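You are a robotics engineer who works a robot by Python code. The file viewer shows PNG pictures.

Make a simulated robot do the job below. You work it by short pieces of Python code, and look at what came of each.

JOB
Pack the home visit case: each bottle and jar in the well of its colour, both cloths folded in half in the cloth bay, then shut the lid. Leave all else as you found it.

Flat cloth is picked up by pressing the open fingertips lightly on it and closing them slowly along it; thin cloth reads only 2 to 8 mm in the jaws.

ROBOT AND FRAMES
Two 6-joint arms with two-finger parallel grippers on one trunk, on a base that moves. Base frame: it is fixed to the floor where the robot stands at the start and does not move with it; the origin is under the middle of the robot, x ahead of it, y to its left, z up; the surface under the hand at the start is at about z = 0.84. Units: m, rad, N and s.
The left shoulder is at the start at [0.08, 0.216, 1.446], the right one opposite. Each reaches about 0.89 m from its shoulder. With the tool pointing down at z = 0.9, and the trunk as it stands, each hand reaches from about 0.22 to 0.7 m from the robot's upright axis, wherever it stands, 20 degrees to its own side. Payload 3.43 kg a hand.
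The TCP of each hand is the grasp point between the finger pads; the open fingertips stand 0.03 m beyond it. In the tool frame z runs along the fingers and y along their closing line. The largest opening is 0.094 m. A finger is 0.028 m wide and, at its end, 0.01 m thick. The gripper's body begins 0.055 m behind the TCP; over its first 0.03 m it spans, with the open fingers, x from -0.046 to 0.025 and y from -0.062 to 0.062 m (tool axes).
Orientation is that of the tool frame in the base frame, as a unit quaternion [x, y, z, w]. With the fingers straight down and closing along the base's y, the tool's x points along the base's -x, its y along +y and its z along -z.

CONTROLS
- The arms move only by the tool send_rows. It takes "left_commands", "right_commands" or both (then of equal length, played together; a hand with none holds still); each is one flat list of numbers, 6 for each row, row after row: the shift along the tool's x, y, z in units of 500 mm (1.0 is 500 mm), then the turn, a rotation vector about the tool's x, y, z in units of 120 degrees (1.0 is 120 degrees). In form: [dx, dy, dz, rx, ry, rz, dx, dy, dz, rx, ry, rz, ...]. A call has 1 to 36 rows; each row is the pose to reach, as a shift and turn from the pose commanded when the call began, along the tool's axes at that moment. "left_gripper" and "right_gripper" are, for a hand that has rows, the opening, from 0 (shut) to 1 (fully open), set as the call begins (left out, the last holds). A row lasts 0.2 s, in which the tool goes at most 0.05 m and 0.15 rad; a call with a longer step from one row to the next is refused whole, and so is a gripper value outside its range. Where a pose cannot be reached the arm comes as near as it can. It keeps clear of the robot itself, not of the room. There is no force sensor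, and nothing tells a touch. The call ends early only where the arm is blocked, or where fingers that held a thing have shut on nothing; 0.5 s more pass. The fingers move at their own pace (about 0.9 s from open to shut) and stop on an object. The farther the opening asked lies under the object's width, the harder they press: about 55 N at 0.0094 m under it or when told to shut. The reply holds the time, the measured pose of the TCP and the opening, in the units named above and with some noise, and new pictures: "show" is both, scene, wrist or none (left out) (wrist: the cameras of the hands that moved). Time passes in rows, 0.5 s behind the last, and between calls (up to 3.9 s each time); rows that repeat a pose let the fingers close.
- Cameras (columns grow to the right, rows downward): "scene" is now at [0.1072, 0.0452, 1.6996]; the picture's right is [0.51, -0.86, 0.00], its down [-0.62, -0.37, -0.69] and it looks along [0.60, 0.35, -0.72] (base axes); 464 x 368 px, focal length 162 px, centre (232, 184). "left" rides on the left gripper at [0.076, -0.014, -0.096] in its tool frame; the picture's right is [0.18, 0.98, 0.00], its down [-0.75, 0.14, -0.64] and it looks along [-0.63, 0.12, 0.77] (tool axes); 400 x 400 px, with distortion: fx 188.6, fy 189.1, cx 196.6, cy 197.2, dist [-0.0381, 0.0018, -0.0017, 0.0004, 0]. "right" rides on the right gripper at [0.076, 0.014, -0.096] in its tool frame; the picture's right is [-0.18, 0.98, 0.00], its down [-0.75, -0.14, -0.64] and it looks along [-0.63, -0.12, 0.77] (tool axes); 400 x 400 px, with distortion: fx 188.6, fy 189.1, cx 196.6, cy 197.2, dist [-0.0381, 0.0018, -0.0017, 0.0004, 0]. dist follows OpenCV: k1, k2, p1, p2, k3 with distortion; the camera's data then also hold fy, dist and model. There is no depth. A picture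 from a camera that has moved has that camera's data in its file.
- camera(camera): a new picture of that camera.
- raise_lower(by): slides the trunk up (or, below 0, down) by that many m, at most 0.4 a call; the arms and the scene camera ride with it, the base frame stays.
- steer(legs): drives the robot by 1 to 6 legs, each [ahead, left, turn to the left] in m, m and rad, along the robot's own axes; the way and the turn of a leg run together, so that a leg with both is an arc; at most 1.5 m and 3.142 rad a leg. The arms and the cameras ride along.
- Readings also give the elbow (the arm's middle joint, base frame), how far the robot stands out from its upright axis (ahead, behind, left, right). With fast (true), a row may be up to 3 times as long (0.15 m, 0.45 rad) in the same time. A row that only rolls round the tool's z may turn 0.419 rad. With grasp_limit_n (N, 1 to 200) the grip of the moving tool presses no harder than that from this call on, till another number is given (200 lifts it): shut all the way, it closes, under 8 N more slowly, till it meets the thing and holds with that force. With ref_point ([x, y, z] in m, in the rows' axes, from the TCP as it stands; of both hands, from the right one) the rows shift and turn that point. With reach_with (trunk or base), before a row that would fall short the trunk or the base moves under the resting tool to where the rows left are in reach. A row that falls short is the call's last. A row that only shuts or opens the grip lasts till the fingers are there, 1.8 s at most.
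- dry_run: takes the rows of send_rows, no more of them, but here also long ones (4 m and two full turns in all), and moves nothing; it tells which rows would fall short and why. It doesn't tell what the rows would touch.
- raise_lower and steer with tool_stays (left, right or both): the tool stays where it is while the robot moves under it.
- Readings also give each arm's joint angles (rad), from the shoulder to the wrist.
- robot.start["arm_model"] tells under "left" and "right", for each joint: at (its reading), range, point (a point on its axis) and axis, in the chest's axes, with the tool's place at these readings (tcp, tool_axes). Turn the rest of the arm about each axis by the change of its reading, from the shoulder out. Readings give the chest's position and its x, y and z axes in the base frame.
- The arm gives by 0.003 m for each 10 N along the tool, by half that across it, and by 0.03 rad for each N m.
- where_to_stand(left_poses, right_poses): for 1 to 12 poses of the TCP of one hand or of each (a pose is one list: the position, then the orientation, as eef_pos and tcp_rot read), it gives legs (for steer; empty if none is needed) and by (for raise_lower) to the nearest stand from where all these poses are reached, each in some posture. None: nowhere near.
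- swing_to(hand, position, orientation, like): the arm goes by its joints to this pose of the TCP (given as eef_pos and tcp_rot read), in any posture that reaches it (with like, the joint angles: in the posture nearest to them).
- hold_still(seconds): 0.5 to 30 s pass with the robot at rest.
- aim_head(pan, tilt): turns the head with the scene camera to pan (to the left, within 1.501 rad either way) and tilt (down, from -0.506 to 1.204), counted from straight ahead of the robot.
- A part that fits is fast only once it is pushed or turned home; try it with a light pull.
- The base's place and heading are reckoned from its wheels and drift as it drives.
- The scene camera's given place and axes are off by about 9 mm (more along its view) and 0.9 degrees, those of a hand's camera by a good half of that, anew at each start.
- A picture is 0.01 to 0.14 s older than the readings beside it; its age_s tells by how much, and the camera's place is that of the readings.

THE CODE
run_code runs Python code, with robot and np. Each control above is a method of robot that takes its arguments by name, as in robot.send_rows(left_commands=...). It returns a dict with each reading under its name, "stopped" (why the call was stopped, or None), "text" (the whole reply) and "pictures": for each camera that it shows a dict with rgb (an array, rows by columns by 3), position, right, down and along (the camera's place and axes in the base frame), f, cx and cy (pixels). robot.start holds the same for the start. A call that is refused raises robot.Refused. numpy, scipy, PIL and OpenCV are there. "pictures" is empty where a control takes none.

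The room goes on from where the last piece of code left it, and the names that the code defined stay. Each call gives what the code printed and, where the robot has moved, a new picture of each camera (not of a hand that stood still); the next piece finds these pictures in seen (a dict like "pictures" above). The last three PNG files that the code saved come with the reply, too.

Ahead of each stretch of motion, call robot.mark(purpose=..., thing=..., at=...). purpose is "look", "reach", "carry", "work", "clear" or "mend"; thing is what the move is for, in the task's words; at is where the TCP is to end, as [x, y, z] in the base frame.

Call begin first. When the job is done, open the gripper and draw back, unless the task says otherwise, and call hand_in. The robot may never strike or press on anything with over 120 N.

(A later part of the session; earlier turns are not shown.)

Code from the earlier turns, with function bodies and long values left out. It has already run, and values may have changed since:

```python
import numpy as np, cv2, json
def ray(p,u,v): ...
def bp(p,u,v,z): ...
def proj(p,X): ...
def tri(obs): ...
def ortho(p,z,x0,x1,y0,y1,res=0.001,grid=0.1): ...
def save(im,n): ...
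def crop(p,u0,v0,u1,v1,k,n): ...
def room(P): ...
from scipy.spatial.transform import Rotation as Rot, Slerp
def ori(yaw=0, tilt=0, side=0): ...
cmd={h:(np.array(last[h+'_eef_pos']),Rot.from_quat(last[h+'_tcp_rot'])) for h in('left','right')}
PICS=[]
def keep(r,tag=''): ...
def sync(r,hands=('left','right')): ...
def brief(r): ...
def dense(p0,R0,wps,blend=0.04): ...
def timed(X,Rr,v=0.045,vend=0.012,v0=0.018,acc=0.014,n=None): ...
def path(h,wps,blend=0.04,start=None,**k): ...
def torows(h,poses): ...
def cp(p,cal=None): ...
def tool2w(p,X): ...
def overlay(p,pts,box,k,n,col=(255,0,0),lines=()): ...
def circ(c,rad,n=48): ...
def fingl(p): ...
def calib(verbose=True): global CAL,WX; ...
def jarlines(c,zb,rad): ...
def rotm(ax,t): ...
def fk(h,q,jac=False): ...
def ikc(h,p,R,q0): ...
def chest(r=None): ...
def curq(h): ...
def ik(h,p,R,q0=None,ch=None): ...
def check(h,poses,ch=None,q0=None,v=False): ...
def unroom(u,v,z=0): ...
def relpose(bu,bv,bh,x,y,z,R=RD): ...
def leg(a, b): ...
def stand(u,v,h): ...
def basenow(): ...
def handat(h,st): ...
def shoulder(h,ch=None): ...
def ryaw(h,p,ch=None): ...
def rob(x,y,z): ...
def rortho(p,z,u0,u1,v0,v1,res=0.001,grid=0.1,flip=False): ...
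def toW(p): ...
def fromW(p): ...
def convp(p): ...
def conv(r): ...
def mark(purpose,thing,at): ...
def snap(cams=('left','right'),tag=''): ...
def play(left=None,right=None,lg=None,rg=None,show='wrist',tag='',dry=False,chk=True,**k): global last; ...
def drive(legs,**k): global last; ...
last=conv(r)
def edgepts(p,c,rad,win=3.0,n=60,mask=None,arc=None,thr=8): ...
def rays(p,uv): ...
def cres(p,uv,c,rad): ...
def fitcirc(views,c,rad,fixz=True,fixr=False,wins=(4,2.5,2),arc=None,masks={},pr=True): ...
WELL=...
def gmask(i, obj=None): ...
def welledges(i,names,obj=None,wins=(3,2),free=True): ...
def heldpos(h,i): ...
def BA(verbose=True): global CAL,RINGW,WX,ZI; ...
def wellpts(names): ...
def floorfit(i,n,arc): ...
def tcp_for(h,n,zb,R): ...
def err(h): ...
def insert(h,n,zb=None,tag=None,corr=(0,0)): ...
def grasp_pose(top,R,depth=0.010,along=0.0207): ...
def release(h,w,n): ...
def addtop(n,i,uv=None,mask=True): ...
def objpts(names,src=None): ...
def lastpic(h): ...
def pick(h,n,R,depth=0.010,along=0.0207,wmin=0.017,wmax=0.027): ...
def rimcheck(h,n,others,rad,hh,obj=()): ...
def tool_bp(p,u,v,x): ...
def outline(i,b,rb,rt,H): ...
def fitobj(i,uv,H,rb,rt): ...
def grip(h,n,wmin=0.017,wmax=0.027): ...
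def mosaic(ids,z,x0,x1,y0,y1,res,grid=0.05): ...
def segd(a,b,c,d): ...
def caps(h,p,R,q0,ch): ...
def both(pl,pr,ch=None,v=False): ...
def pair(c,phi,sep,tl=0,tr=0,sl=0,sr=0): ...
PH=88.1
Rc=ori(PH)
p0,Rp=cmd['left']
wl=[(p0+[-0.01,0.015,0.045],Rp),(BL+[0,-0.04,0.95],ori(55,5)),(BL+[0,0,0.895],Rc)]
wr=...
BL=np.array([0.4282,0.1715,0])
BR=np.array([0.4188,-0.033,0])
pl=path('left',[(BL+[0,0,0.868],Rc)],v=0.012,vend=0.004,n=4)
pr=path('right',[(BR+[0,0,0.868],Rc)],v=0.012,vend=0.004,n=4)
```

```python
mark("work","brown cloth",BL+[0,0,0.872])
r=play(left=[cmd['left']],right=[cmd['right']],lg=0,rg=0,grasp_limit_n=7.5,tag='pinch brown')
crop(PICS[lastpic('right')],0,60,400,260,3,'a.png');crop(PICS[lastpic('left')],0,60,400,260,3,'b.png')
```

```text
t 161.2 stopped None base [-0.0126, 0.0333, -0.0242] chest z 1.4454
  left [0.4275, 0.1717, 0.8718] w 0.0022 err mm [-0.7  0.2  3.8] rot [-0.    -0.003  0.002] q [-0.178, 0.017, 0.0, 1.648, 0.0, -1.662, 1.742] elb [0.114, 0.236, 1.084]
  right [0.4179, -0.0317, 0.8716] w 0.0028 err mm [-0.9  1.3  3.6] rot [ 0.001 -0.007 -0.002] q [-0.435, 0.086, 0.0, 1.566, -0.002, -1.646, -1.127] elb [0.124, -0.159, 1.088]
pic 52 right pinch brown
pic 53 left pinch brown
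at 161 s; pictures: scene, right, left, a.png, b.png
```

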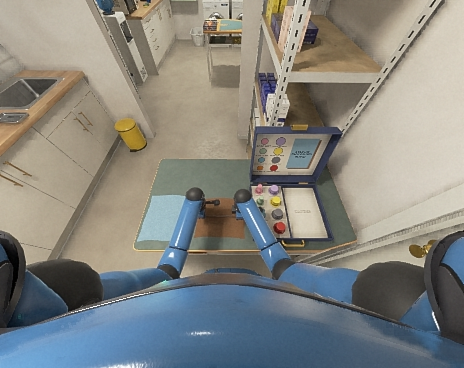

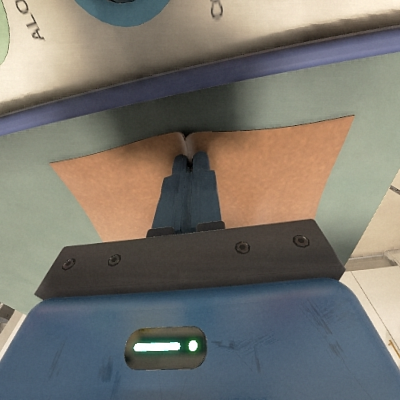

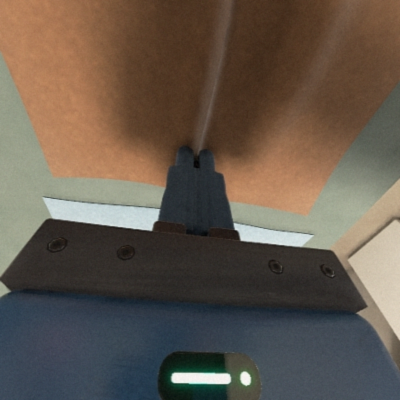

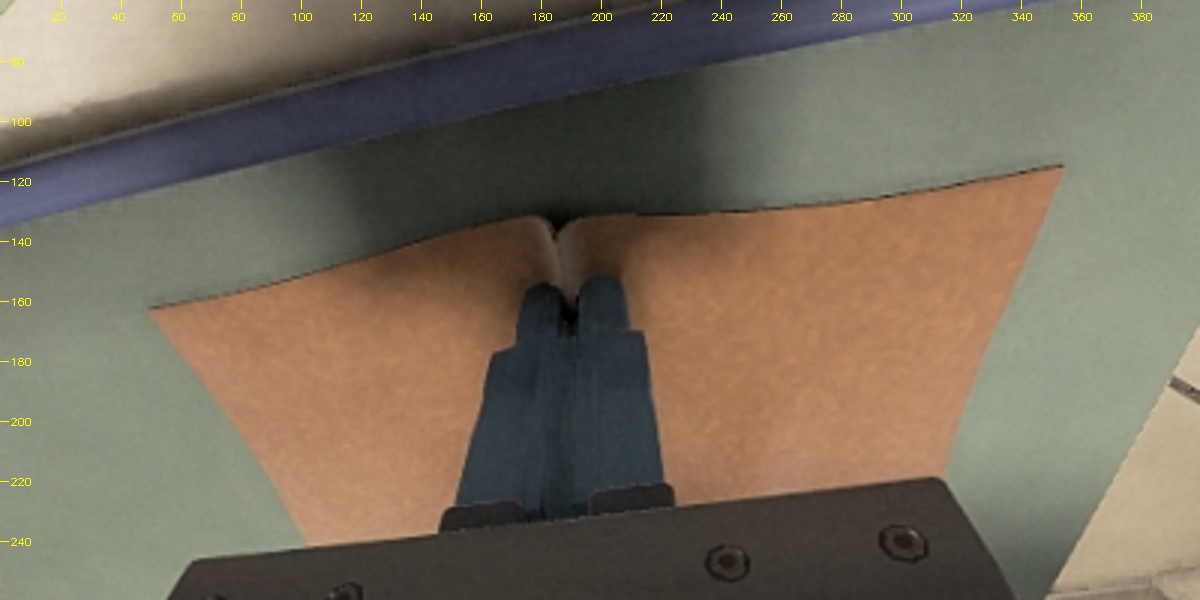

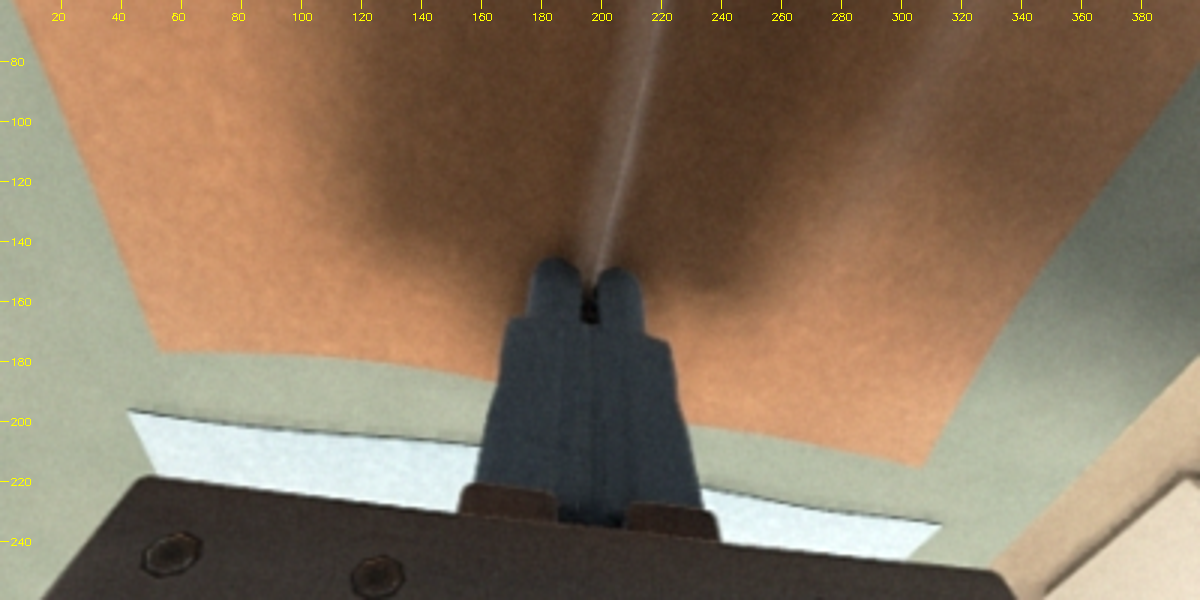

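```python
for i,uvs in[(52,[(49,162),(354,114.5)]),(53,[(52.5,176.5),(306.5,214.5)])]:
    print([bp(cp(i),u,v,0.841).round(3) for u,v in uvs],PICS[i]['tp'])
def trunk(by,**k):
    global last
    z0=last['chest position'][2];r=conv(robot.raise_lower(by=by,**k));last=r
    if 'tool_stays' not in k:
        for h in cmd:cmd[h]=(cmd[h][0]+[0,0,r['chest position'][2]-z0],cmd[h][1])
    brief(r)
    if r['stopped']:print(r['text'])
    return r
mark("work","brown cloth",cmd['left'][0]+[0,0,0.06])
r=trunk(0.06)
```

```text
[array([ 0.529, -0.061,  0.841]), array([ 0.305, -0.051,  0.841])] [ 0.4179 -0.0317  0.8716]
[array([0.537, 0.2  , 0.841]), array([0.317, 0.21 , 0.841])] [0.4275 0.1717 0.8718]
t 162.5 stopped None base [-0.0126, 0.0333, -0.0242] chest z 1.5055
  left [0.4276, 0.1717, 0.928] w 0.0028 err mm [-0.6  0.2 -0.1] rot [-0.006 -0.002  0.002] q [-0.176, 0.014, 0.0, 1.641, 0.005, -1.651, 1.742] elb [0.114, 0.236, 1.144]
  right [0.4181, -0.0322, 0.9288] w 0.0028 err mm [-0.7  0.8  0.7] rot [ 0.003 -0.003 -0.002] q [-0.433, 0.084, 0.0, 1.56, 0.0, -1.641, -1.127] elb [0.124, -0.159, 1.148]
at 163 s; pictures: scene, right, left
```

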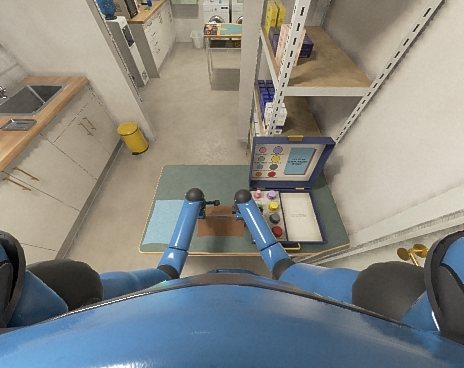

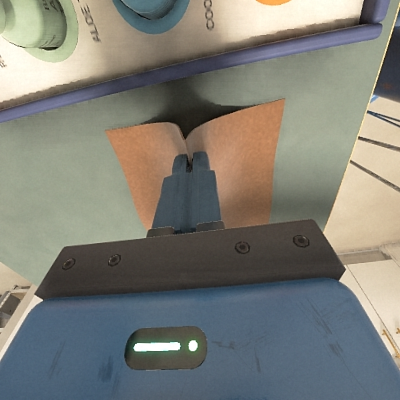

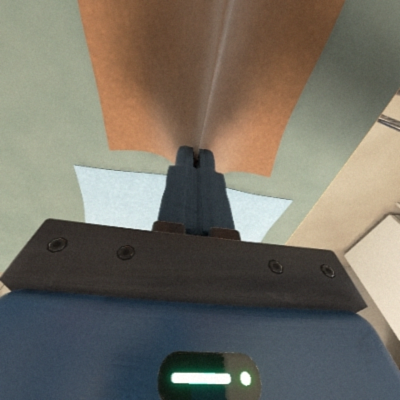

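```python
def pairpath(keys,sep,blend=0.04,v=0.04,vend=0.012,v0=0.016,acc=0.012):
    K=np.array(keys,float);sc=np.array([1,1,1,.0058,.0058,.0058,.0058,.0058])
    L=np.array([max(np.linalg.norm((K[i+1]-K[i])[:3]),np.abs((K[i+1]-K[i])*sc)[3:].max()) for i in range(len(K)-1)])
    S=np.r_[0,np.cumsum(L)];ss=np.linspace(0,S[-1],300)
    lin=lambda t:np.stack([np.interp(t,S,K[:,k]) for k in range(8)],-1)
    X=lin(ss)
    for i in range(1,len(K)-1):
        b=min(blend,L[i-1]/2,L[i]/2);m=np.abs(ss-S[i])<b;t=((ss[m]-S[i]+b)/(2*b))[:,None]
        X[m]=(1-t)**2*lin(S[i]-b)+2*t*(1-t)*K[i]+t**2*lin(S[i]+b)
    P=[pair(x[:3],x[3],sep,*x[4:]) for x in X]
    d=np.array([max(max(np.linalg.norm(a[j][0]-b[j][0]),(a[j][1]*b[j][1].inv()).magnitude()/3) for j in(0,1)) for a,b in zip(P[:-1],P[1:])])+1e-9
    S2=np.r_[0,np.cumsum(d)];Sm=(S2[1:]+S2[:-1])/2
    sp=np.minimum(v,np.minimum(np.sqrt((v0*.6)**2+2*acc*Sm),np.sqrt((vend*.6)**2+1.2*acc*(S2[-1]-Sm))))
    T=np.r_[0,np.cumsum(d/sp)];N=int(np.ceil(T[-1]));idx=np.interp(np.arange(1,N+1)/N*T[-1],T,np.arange(len(X)))
    Xo=np.stack([np.interp(idx,np.arange(len(X)),X[:,k]) for k in range(8)],1)
    P=[pair(x[:3],x[3],sep,*x[4:]) for x in Xo];return [p[0] for p in P],[p[1] for p in P]
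def pairnow():
    a=cmd['left'][0]+cmd['left'][1].apply([0,0,.03]);b=cmd['right'][0]+cmd['right'][1].apply([0,0,.03]);d=a-b
    return (a+b)/2,np.degrees(np.arctan2(d[1],d[0])),np.linalg.norm(d)
c,phi,sep=pairnow();print(c,phi,sep)
SEP=0.2025;TL=(12,12,25,18)
keys=[(*c,phi,0,0,0,0),(c[0],c[1],0.975,phi,0,0,4,4),(0.44,0.02,1.055,62,6,8,22,18),(0.454,-0.222,1.055,-1.3,*TL)]
pl,pr=pairpath(keys,SEP)
o=both(pl,pr)
play(left=pl,right=pr,dry=True)
```

```text
[0.4235  0.06925 0.8981 ] 87.36820785307476 0.20471592512552608
rows 19 min gap 0.038 at 0, margin 0.074 at 18, err 0.0000
left 19 rows; margin (np.float64(0.201), 'row', 2, 'joint', 4) err 0.0 elbow z min 1.143 max dq 0.12 end q [-0.67  0.67  1.07  0.22 -1.31  0.62]
right 19 rows; margin (np.float64(0.074), 'row', 18, 'joint', 4) err 0.0 elbow z min 1.141 max dq 0.14 end q [-0.19 -0.22  2.33 -0.37 -1.93  0.05]
19 rows every row is in reach
at 163 s; pictures: scene
```

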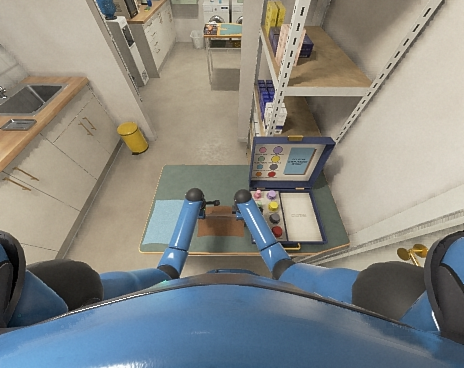

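```python
mark("carry","brown cloth",pl[-1][0])
r=play(left=pl,right=pr,lg=0,rg=0,grasp_limit_n=20,tag='brown hanging',show='both')
crop(PICS[lastpic('right')],0,0,400,290,3,'a.png');crop(PICS[lastpic('left')],0,0,400,290,3,'b.png')
crop(r['pictures']['scene'],170,110,370,280,6,'c.png')
```

```text
left 19 rows; margin (np.float64(0.201), 'row', 2, 'joint', 4) err 0.0 elbow z min 1.143 max dq 0.12 end q [-0.67  0.67  1.07  0.22 -1.31  0.62]
right 19 rows; margin (np.float64(0.074), 'row', 18, 'joint', 4) err 0.0 elbow z min 1.141 max dq 0.14 end q [-0.19 -0.22  2.33 -0.37 -1.93  0.05]
t 166.8 stopped None base [-0.0126, 0.0333, -0.0242] chest z 1.5055
  left [0.5487, -0.2109, 1.0824] w 0.0026 err mm [-1.2  0.6  0.8] rot [ 0.003 -0.001  0.001] q [-0.674, 0.67, 0.0, 1.079, 0.218, -1.321, 0.621] elb [0.267, 0.081, 1.245]
  right [0.3465, -0.2093, 1.0842] w 0.0024 err mm [-0.6  1.   1.3] rot [-0.002  0.     0.   ] q [-0.192, -0.218, 0.0, 2.328, -0.375, -1.939, 0.058] elb [0.02, -0.193, 1.144]
pic 54 scene brown hanging
pic 55 right brown hanging
pic 56 left brown hanging
at 167 s; pictures: scene, right, left, a.png, b.png, c.png
```

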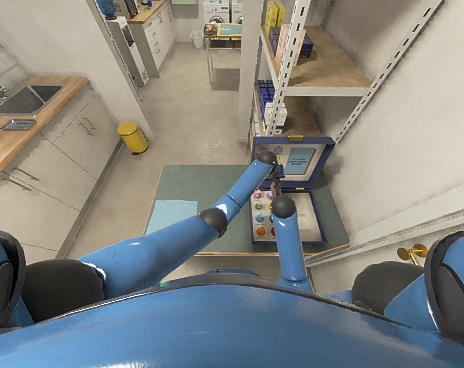

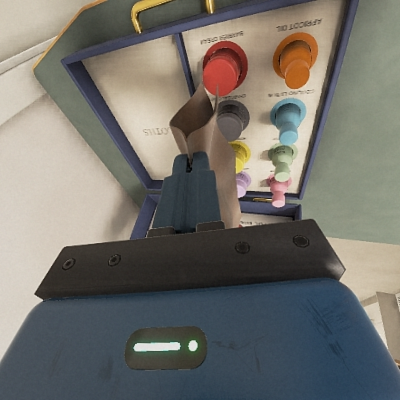

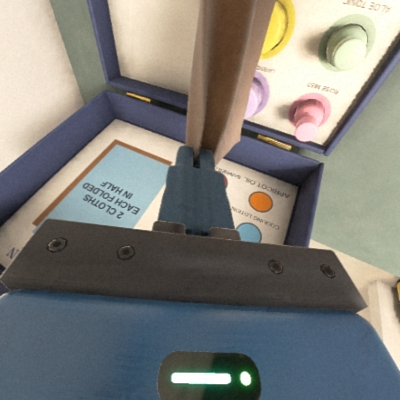

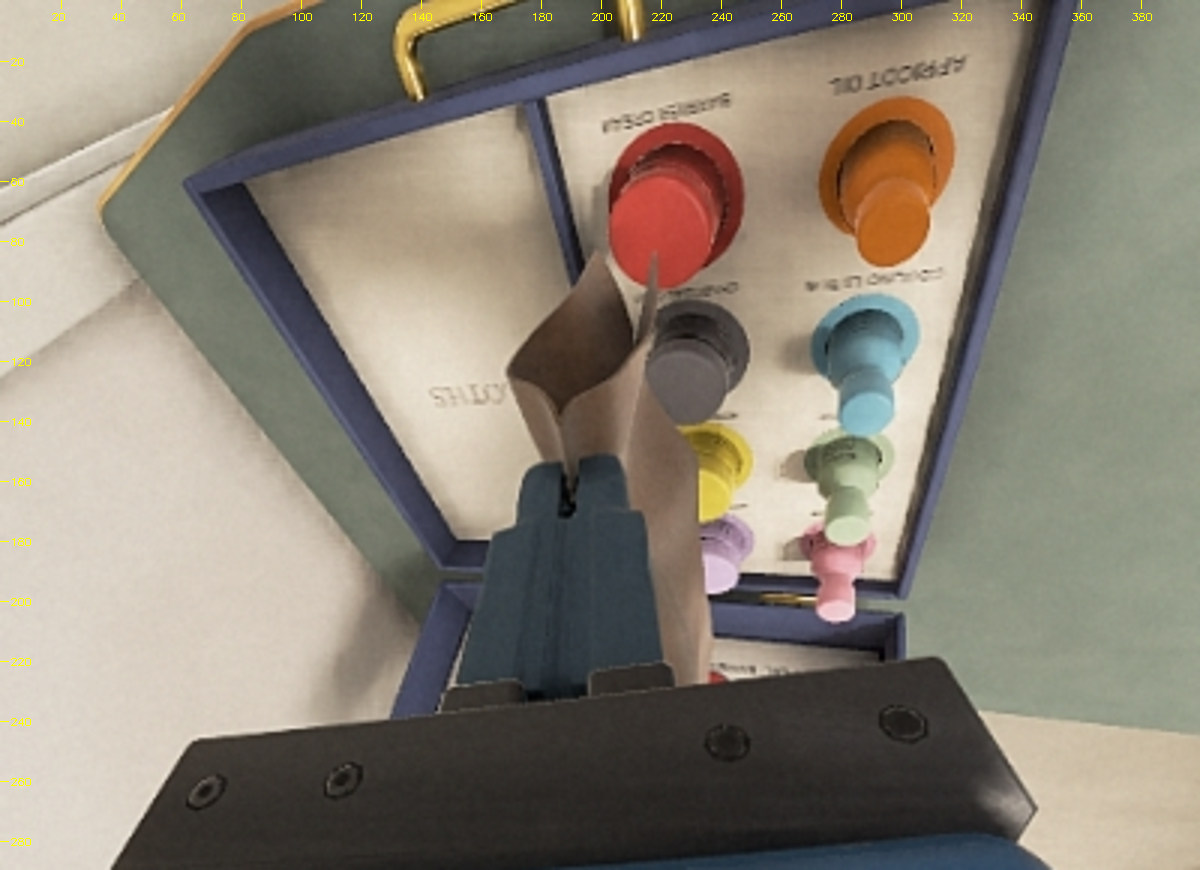

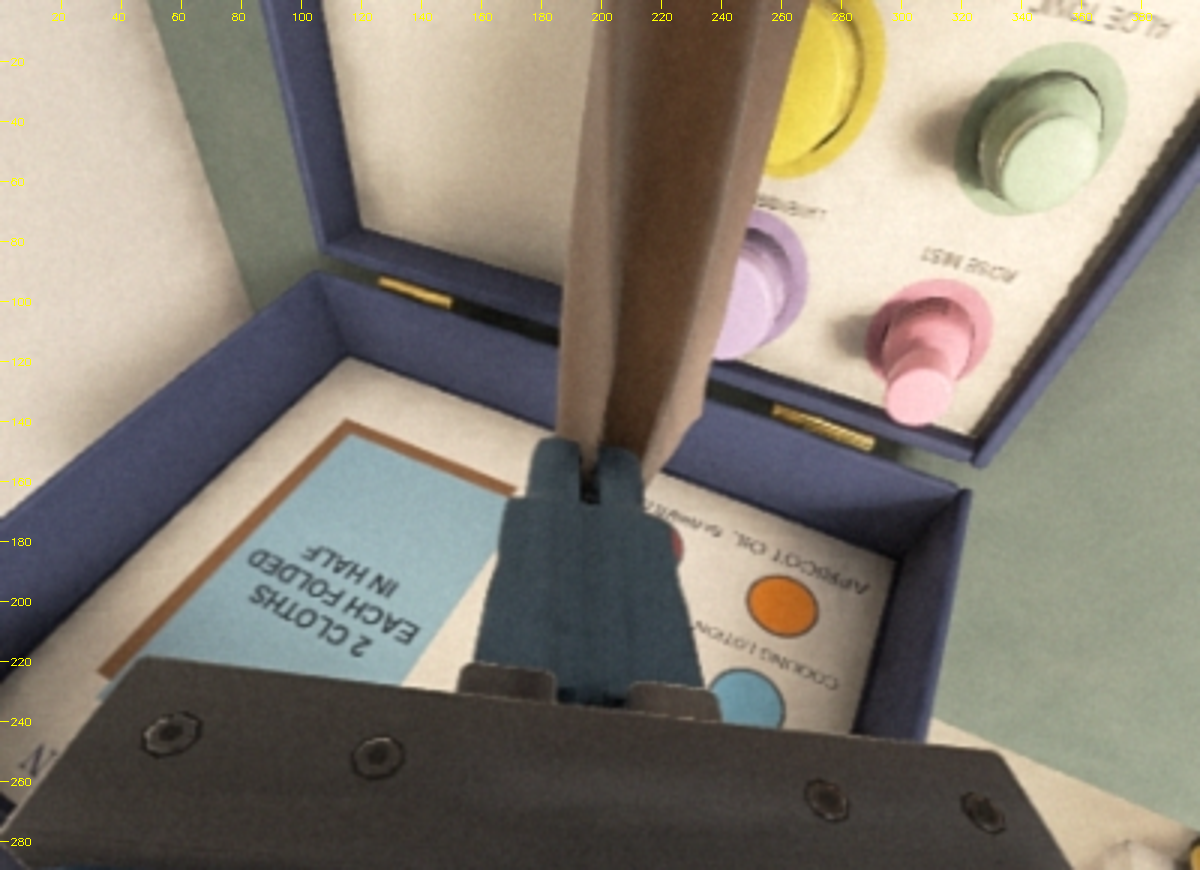

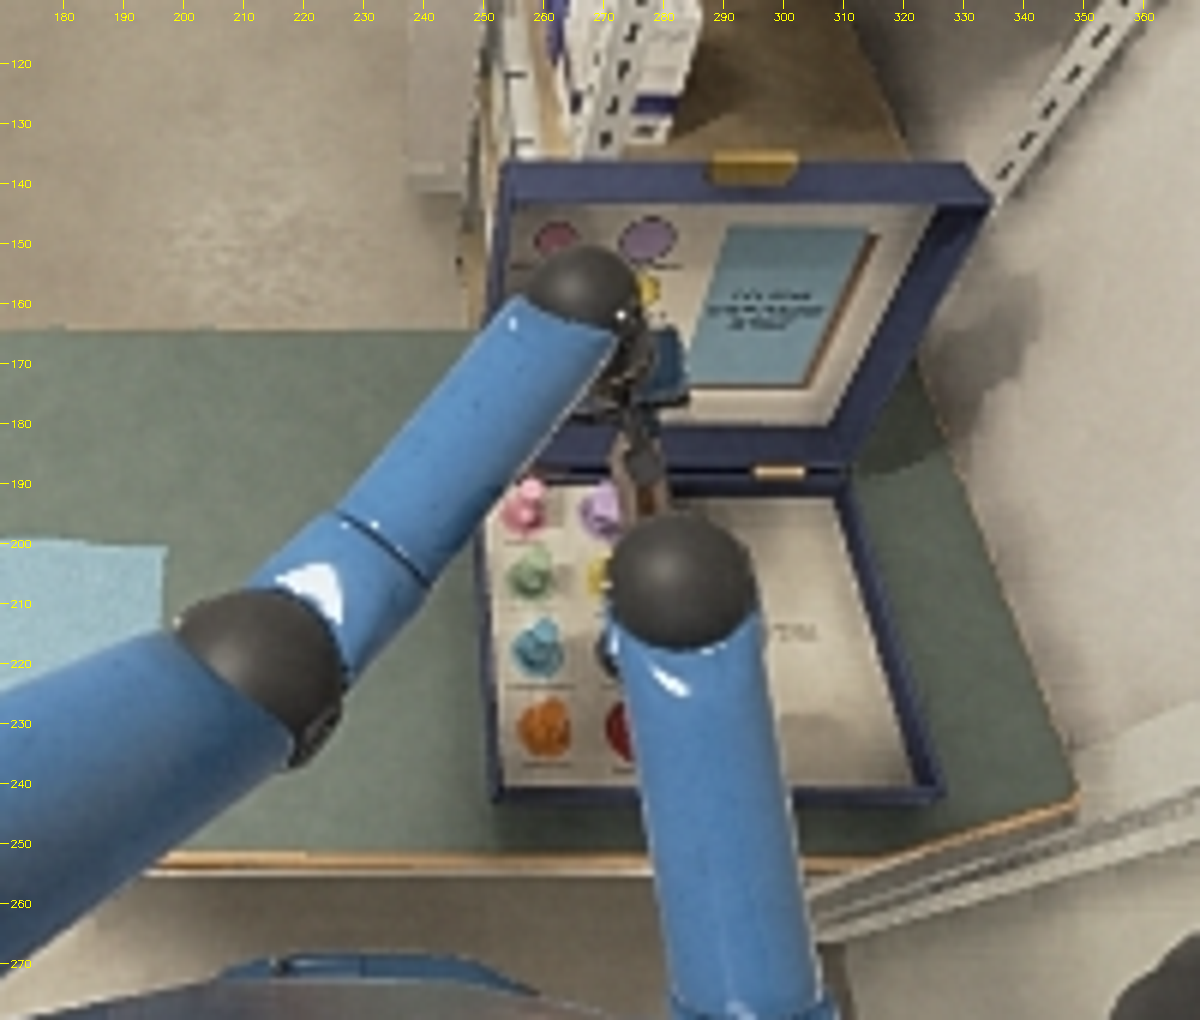

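```python
def drive_keep(leg_,tag):
    # drive, and carry the commanded poses along with the chest
    c0,A0=chest();old={h:cmd[h] for h in cmd}
    r=drive([leg_]);c1,A1=chest();a=np.arctan2(A1[1,0],A1[0,0])-np.arctan2(A0[1,0],A0[0,0]);Rz=Rot.from_euler('z',a)
    for h in old:cmd[h]=(c1+Rz.apply(old[h][0]-c0),Rz*old[h][1])
    brief(r);snap(('left','right'),tag);return r
mark("carry","brown cloth",cmd['left'][0]+[-0.006,-0.238,0])
r=drive_keep([0,-0.238,0],'brown over bay')
BAY=[[0.2965,-0.279,0.884],[0.599,-0.286,0.884],[0.594,-0.478,0.884],[0.2915,-0.471,0.884],[0.2965,-0.279,0.884]]
BAYF=[[x,y,0.849] for x,y,z in BAY]
def dens(L,n=12): return np.concatenate([np.linspace(a,b,n) for a,b in zip(L[:-1],L[1:])])
for h,f in(('right','a.png'),('left','b.png')):
    overlay(cp(lastpic(h)),wellpts(list(WELL)),(0,0,400,290),3,f,lines=[dens(BAY),dens(BAYF)])
overlay(cp(55),wellpts(list(WELL)),(0,0,400,290),3,'c.png',lines=[dens(BAY),dens(BAYF)])
```

```text
t 169.3 stopped None base [-0.0183, -0.2135, -0.0262] chest z 1.5055
  left [0.5429, -0.4506, 1.0833] w 0.0026 err mm [0. 0. 0.] rot [0. 0. 0.] q [-0.674, 0.67, 0.0, 1.08, 0.218, -1.321, 0.623] elb [0.262, -0.16, 1.245]
  right [0.3401, -0.4488, 1.0844] w 0.0024 err mm [0. 0. 0.] rot [0. 0. 0.] q [-0.194, -0.222, 0.0, 2.33, -0.375, -1.937, 0.058] elb [0.013, -0.435, 1.144]
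pic 57 scene drive
t 169.3 stopped None base [-0.0183, -0.2135, -0.0262] chest z 1.5055
  left [0.5429, -0.4506, 1.0833] w 0.0026 err mm [-1.2 -0.2  1.7] rot [-0.001 -0.     0.003] q [-0.674, 0.67, 0.0, 1.08, 0.218, -1.321, 0.623] elb [0.262, -0.16, 1.245]
  right [0.3401, -0.4488, 1.0844] w 0.0024 err mm [-1.2 -0.1  1.5] rot [-0.004  0.001  0.002] q [-0.194, -0.222, 0.0, 2.33, -0.375, -1.937, 0.058] elb [0.013, -0.435, 1.144]
pic 58 left brown over bay
pic 59 right brown over bay
Traceback (most recent call last):
  File "code63", line 14, in <module>
    overlay(cp(lastpic(h)),wellpts(list(WELL)),(0,0,400,290),3,f,lines=[dens(BAY),dens(BAYF)])
    ~~~~~~~^^^^^^^^^^^^^^^^^^^^^^^^^^^^^^^^^^^^^^^^^^^^^^^^^^^^^^^^^^^^^^^^^^^^^^^^^^^^^^^^^^^
  File "code7", line 27, in overlay
    for u,v in proj(p,np.array(pts)): cv2.circle(im,(int((u-u0+.5)*k),int((v-v0+.5)*k)),1,col,-1)
                                      ~~~~~~~~~~^^^^^^^^^^^^^^^^^^^^^^^^^^^^^^^^^^^^^^^^^^^^^^^^^
cv2.error: OpenCV(4.12.0) :-1: error: (-5:Bad argument) in function 'circle'
> Overload resolution failed:
>  - Can't parse 'center'. Sequence item with index 0 has a wrong type
>  - Can't parse 'center'. Sequence item with index 0 has a wrong type
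at 170 s; pictures: scene, right, left, a.png
```

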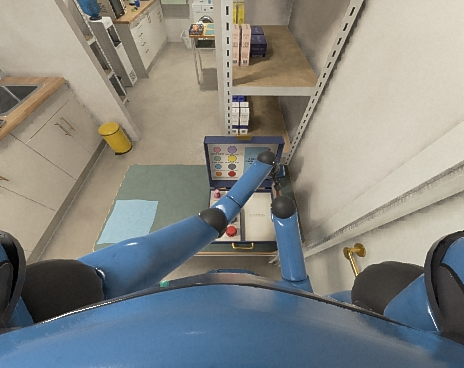

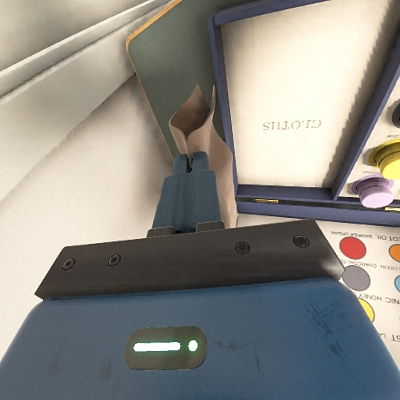

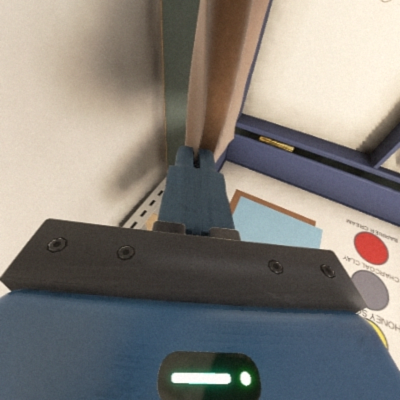

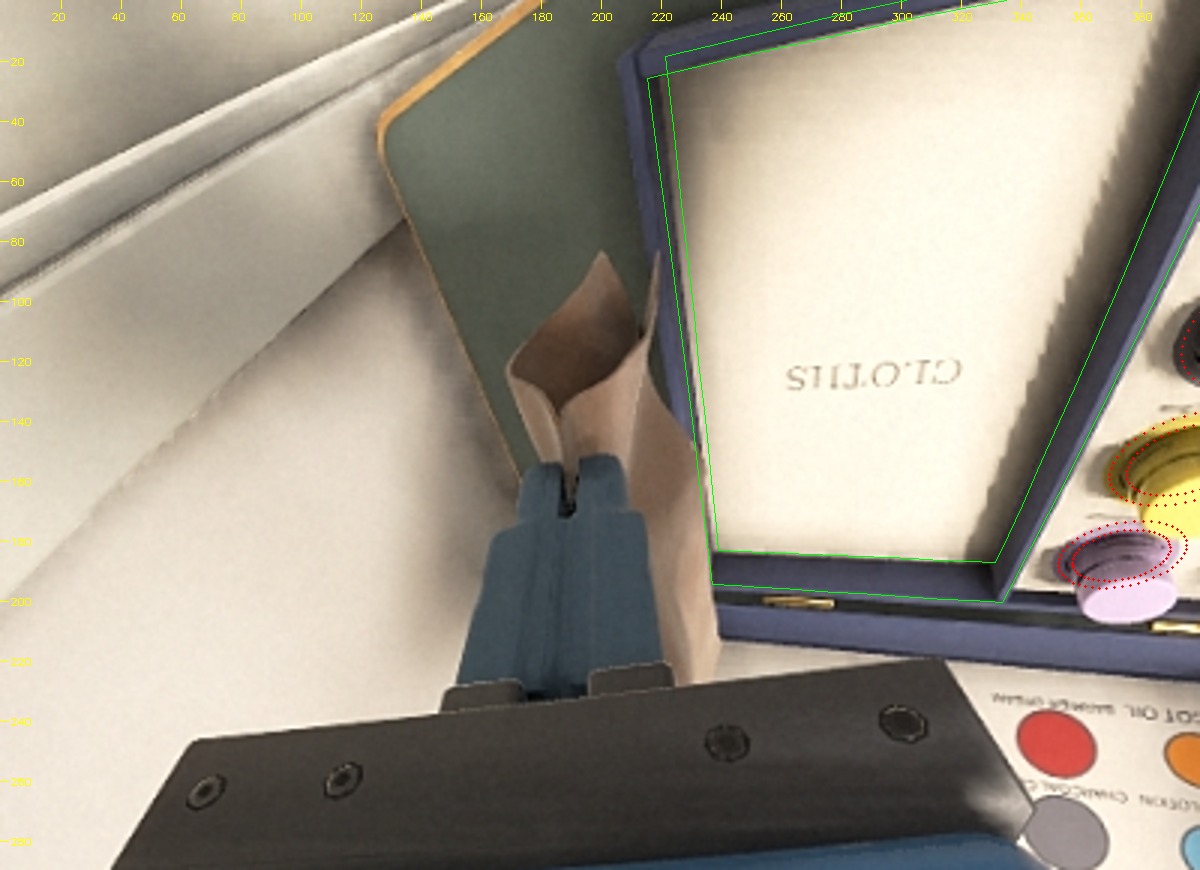

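```python
p=cp(59)
for z in(0.94,0.945,0.95):print(z,bp(p,200,84,z).round(4),bp(p,218.5,83,z).round(4),'far left corner',bp(p,239,213,z).round(4),'mid',bp(p,232,148,z).round(4))
print('ridge end',bp(p,186.5,137,1.06).round(4),'bulge',bp(p,169,124,1.02).round(4))
print(pairnow())
q=cp(58)
print('L view left layer bottom',bp(q,272,0,0.945).round(4),bp(q,234,137,0.945).round(4),'right layer',bp(q,199,0,1.02).round(4))
for n,u,v in[('near-right outer rim',205.5,20),('far-left bay rim',334,200.5)]:print(n,bp(p,u,v,0.884).round(4))
save(ortho(p,0.884,0.25,0.65,-0.55,-0.2,0.0004,0.05),'a.png')
```

```text
0.94 [ 0.3288 -0.484   0.94  ] [ 0.3309 -0.4632  0.94  ] far left corner [ 0.5853 -0.4645  0.94  ] mid [ 0.4183 -0.4593  0.94  ]
0.945 [ 0.3269 -0.4821  0.945 ] [ 0.329  -0.4619  0.945 ] far left corner [ 0.5775 -0.4632  0.945 ] mid [ 0.4144 -0.4581  0.945 ]
0.95 [ 0.3251 -0.4803  0.95  ] [ 0.3272 -0.4605  0.95  ] far left corner [ 0.5696 -0.4618  0.95  ] mid [ 0.4104 -0.4568  0.95  ]
ridge end [ 0.3139 -0.4565  1.06  ] bulge [ 0.3268 -0.4905  1.02  ]
(array([ 0.44820796, -0.46068865,  1.055     ]), np.float64(-1.433735944904841), np.float64(0.2025))
L view left layer bottom [ 0.4646 -0.4571  0.945 ] [ 0.5862 -0.461   0.945 ] right layer [ 0.4662 -0.4833  1.02  ]
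near-right outer rim [ 0.2843 -0.481   0.884 ]
far-left bay rim [ 0.5992 -0.2855  0.884 ]
at 170 s; pictures: a.png
```

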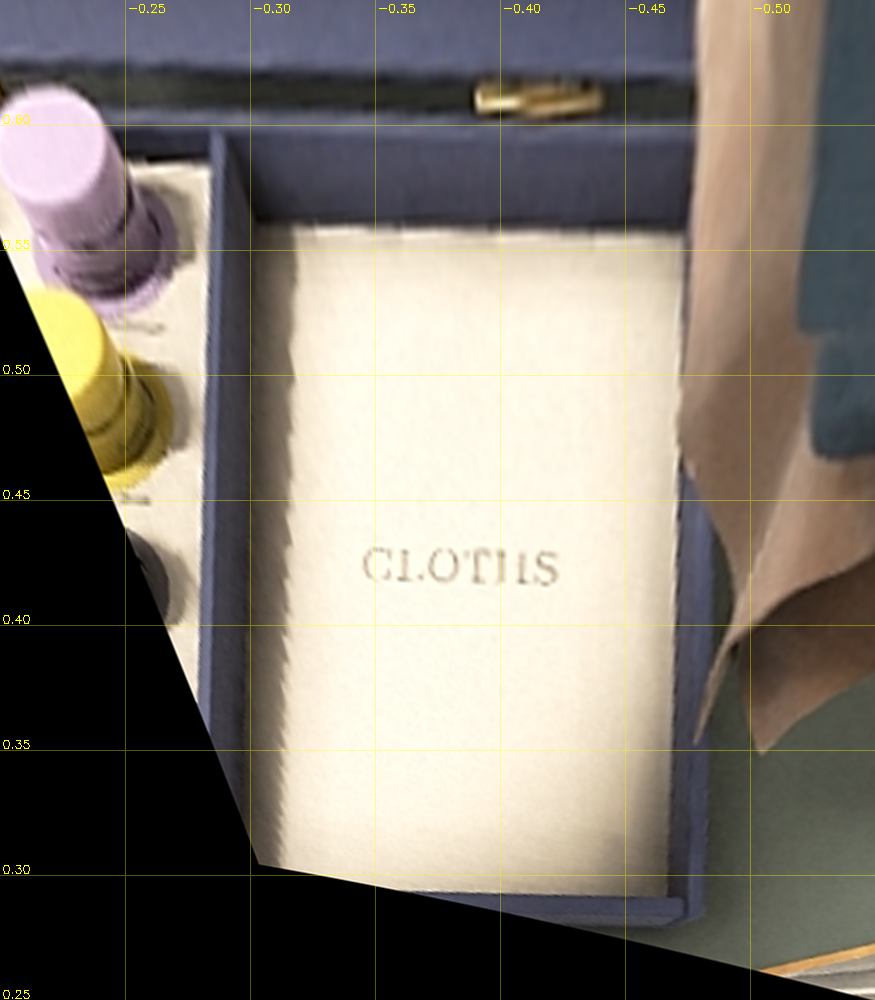

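```python
c,phi,sep=pairnow()
def laykeys(c,phi,cx,dy=0,dz=0):
    K=[(*c,phi,*TL)]
    for y,z in[(-0.443,1.01),(-0.441,0.970),(-0.420,0.948),(-0.380,0.914),(-0.347,0.885),(-0.332,0.873)]:
        K.append((cx+0.023*(y+0.38),y+dy,z+dz,-1.3,*TL))
    return K
pl,pr=pairpath(laykeys(c,phi,0.444),SEP,blend=0.02,v=0.018,vend=0.008,v0=0.01)
o=both(pl,pr);play(left=pl,right=pr,dry=True)
assert o[:,0].min()>0.015
mark("work","brown cloth",pl[-1][0])
r=play(left=pl,right=pr,tag='brown laid',show='both')
crop(PICS[lastpic('right')],0,0,400,290,3,'a.png');crop(PICS[lastpic('left')],0,0,400,290,3,'b.png')
crop(r['pictures']['scene'],190,150,310,270,8,'c.png')
```

```text
rows 14 min gap 0.026 at 13, margin 0.106 at 0, err 0.0000
left 14 rows; margin (np.float64(0.712), 'row', 0, 'joint', 4) err 0.0 elbow z min 1.203 max dq 0.06 end q [-0.48  0.49  0.81  0.36 -0.94  0.27]
right 14 rows; margin (np.float64(0.106), 'row', 0, 'joint', 4) err 0.0 elbow z min 1.142 max dq 0.06 end q [-0.64 -0.16  1.68 -0.37 -1.55  0.68]
14 rows every row is in reach
left 14 rows; margin (np.float64(0.712), 'row', 0, 'joint', 4) err 0.0 elbow z min 1.203 max dq 0.06 end q [-0.48  0.49  0.81  0.36 -0.94  0.27]
right 14 rows; margin (np.float64(0.106), 'row', 0, 'joint', 4) err 0.0 elbow z min 1.142 max dq 0.06 end q [-0.64 -0.16  1.68 -0.37 -1.55  0.68]
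t 174.9 stopped None base [-0.0183, -0.2136, -0.0262] chest z 1.5055
  left [0.5394, -0.3237, 0.9002] w 0.0026 err mm [-1.6 -2.2  0.6] rot [ 0.001 -0.001  0.001] q [-0.476, 0.478, 0.0, 0.827, 0.36, -0.949, 0.278] elb [0.242, -0.093, 1.201]
  right [0.3368, -0.3228, 0.9018] w 0.0024 err mm [-1.4 -2.5  0.9] rot [-0.002 -0.001  0.001] q [-0.639, -0.161, 0.0, 1.691, -0.377, -1.559, 0.677] elb [0.038, -0.439, 1.142]
pic 60 scene brown laid
pic 61 right brown laid
pic 62 left brown laid
at 175 s; pictures: scene, right, left, a.png, b.png, c.png
```

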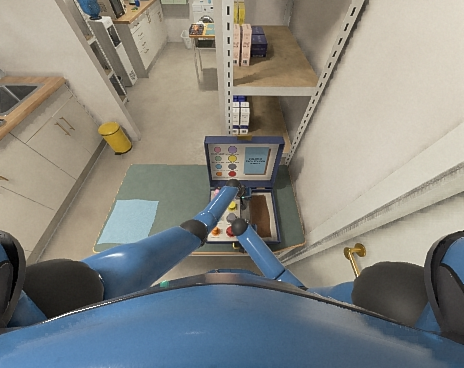

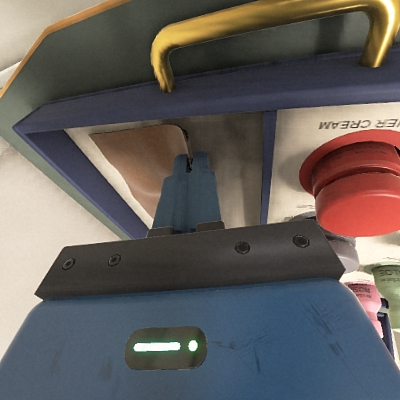

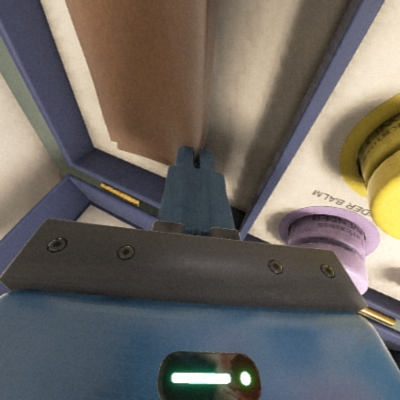

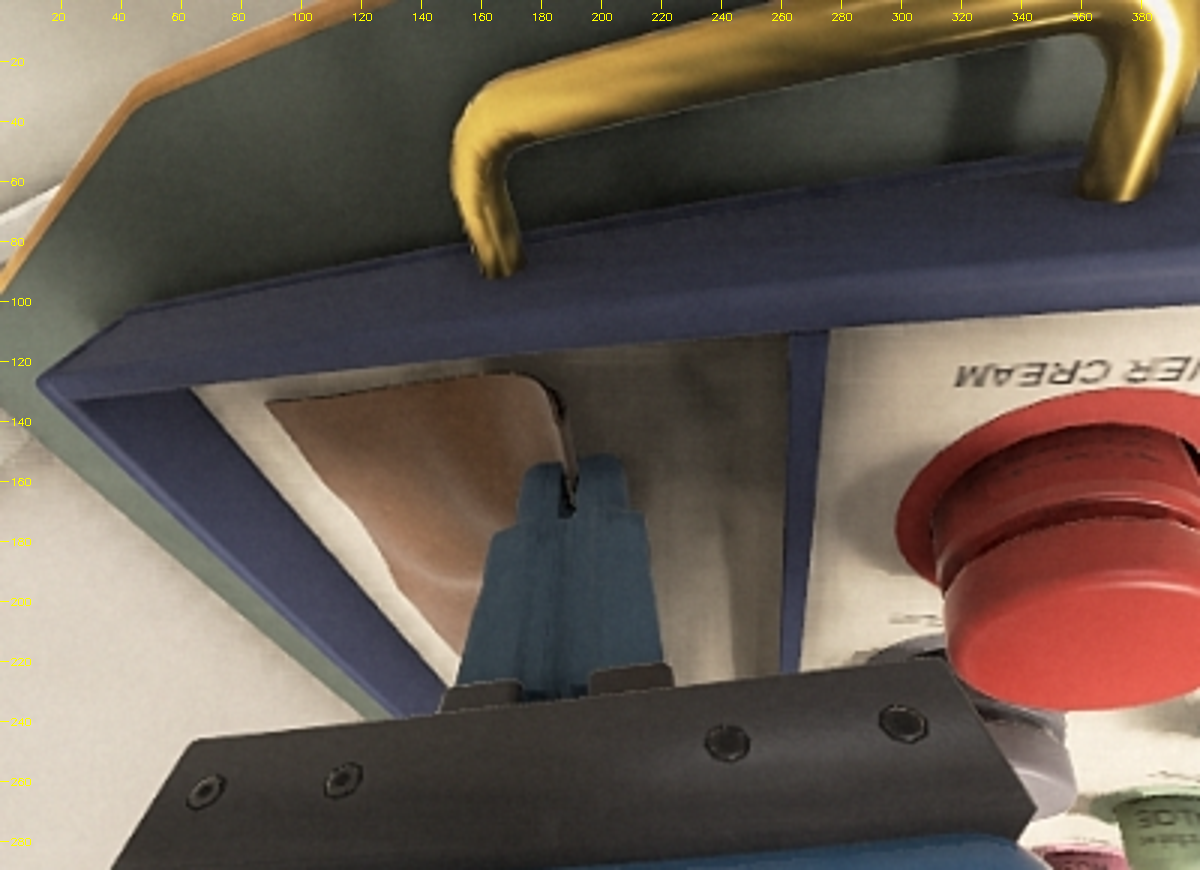

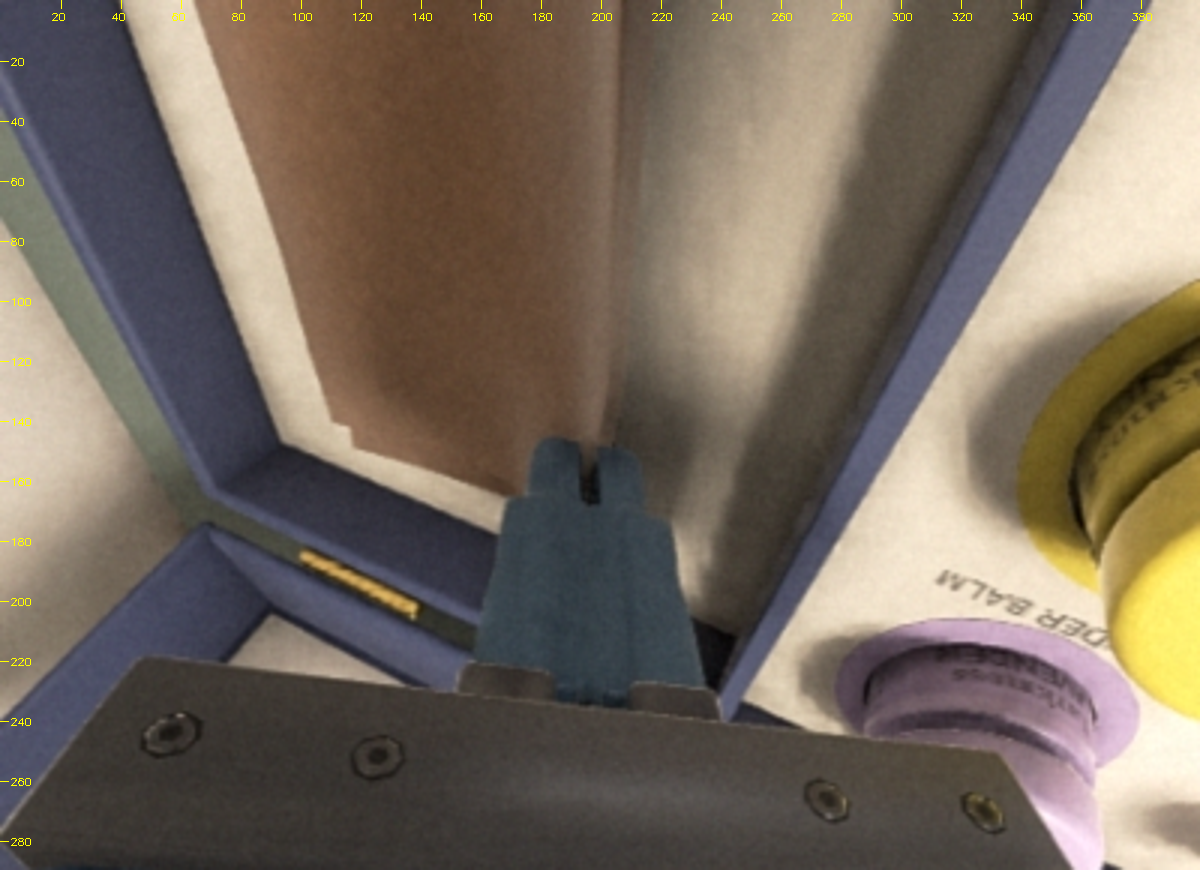

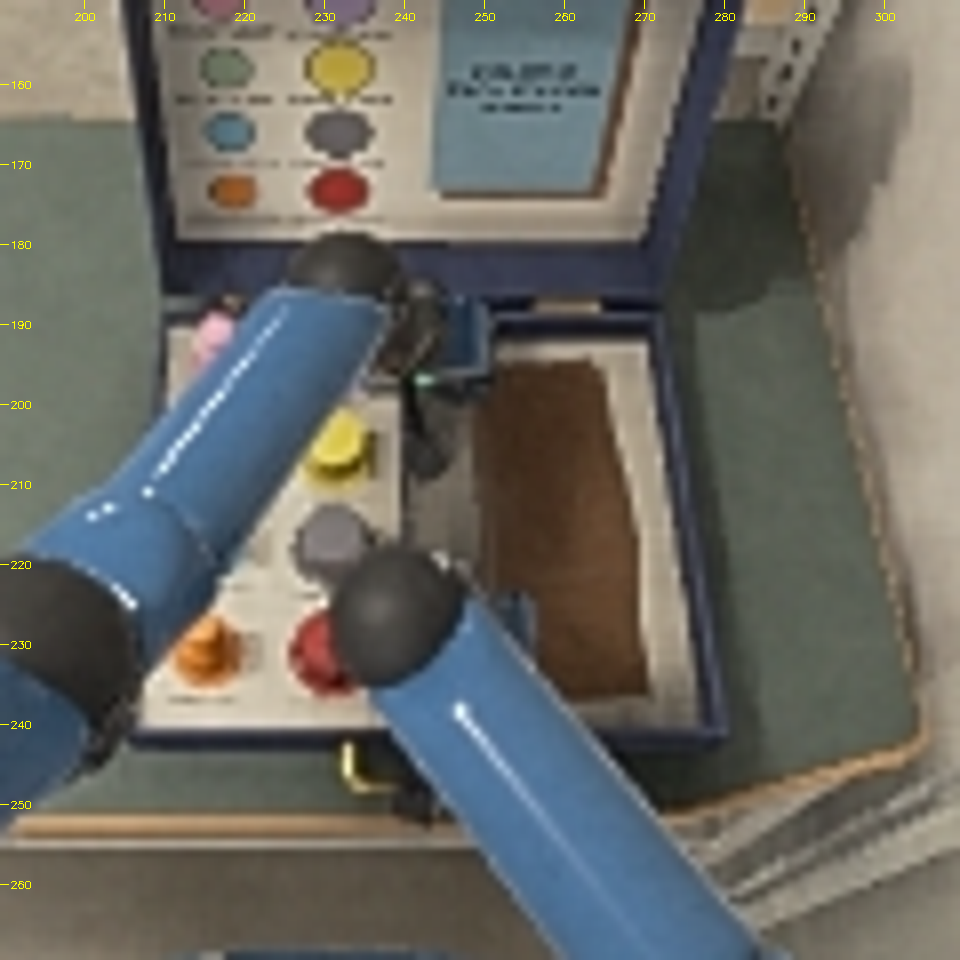

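```python
d=np.array([0,0.008,-0.006])
mark("work","brown cloth",cmd['left'][0]+d)
r=play(left=path('left',[(cmd['left'][0]+d,)],n=2),right=path('right',[(cmd['right'][0]+d,)],n=2),show=None)
mark("clear","brown cloth",cmd['left'][0]+[0,0.03,0.08])
r=play(left=[cmd['left']],right=[cmd['right']],lg=0.017,rg=0.017,tag='brown let go')
crop(PICS[lastpic('right')],60,80,300,240,5,'a.png');crop(PICS[lastpic('left')],60,20,300,240,4,'b.png')
```

```text
left 2 rows; margin (np.float64(0.773), 'row', 1, 'joint', 2) err 0.0 elbow z min 1.201 max dq 0.02 end q [-0.46  0.48  0.81  0.37 -0.94  0.24]
right 2 rows; margin (np.float64(0.455), 'row', 0, 'joint', 4) err 0.0 elbow z min 1.142 max dq 0.03 end q [-0.66 -0.14  1.65 -0.37 -1.55  0.71]
t 176.4 stopped None base [-0.0183, -0.2136, -0.0262] chest z 1.5055
  left [0.5396, -0.3163, 0.8949] w 0.0026 err mm [-1.4 -2.8  1.3] rot [ 0.001 -0.001  0.001] q [-0.464, 0.473, 0.0, 0.82, 0.367, -0.941, 0.257] elb [0.242, -0.09, 1.2]
  right [0.337, -0.3144, 0.8955] w 0.0024 err mm [-1.2 -2.1  0.6] rot [-0.002  0.     0.   ] q [-0.661, -0.143, 0.0, 1.655, -0.375, -1.55, 0.705] elb [0.044, -0.436, 1.142]
t 178.0 stopped None base [-0.0183, -0.2136, -0.0262] chest z 1.5055
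  left [0.5388, -0.3151, 0.8944] w 0.0166 err mm [-2.2 -1.6  0.8] rot [ 0.001 -0.001  0.001] q [-0.463, 0.469, 0.0, 0.824, 0.368, -0.942, 0.255] elb [0.241, -0.089, 1.199]
  right [0.3361, -0.3144, 0.8952] w 0.0164 err mm [-2.1 -2.1  0.3] rot [-0.002  0.     0.   ] q [-0.663, -0.145, 0.0, 1.656, -0.375, -1.55, 0.707] elb [0.044, -0.436, 1.142]
pic 63 right brown let go
pic 64 left brown let go
at 178 s; pictures: scene, right, left, a.png, b.png
```

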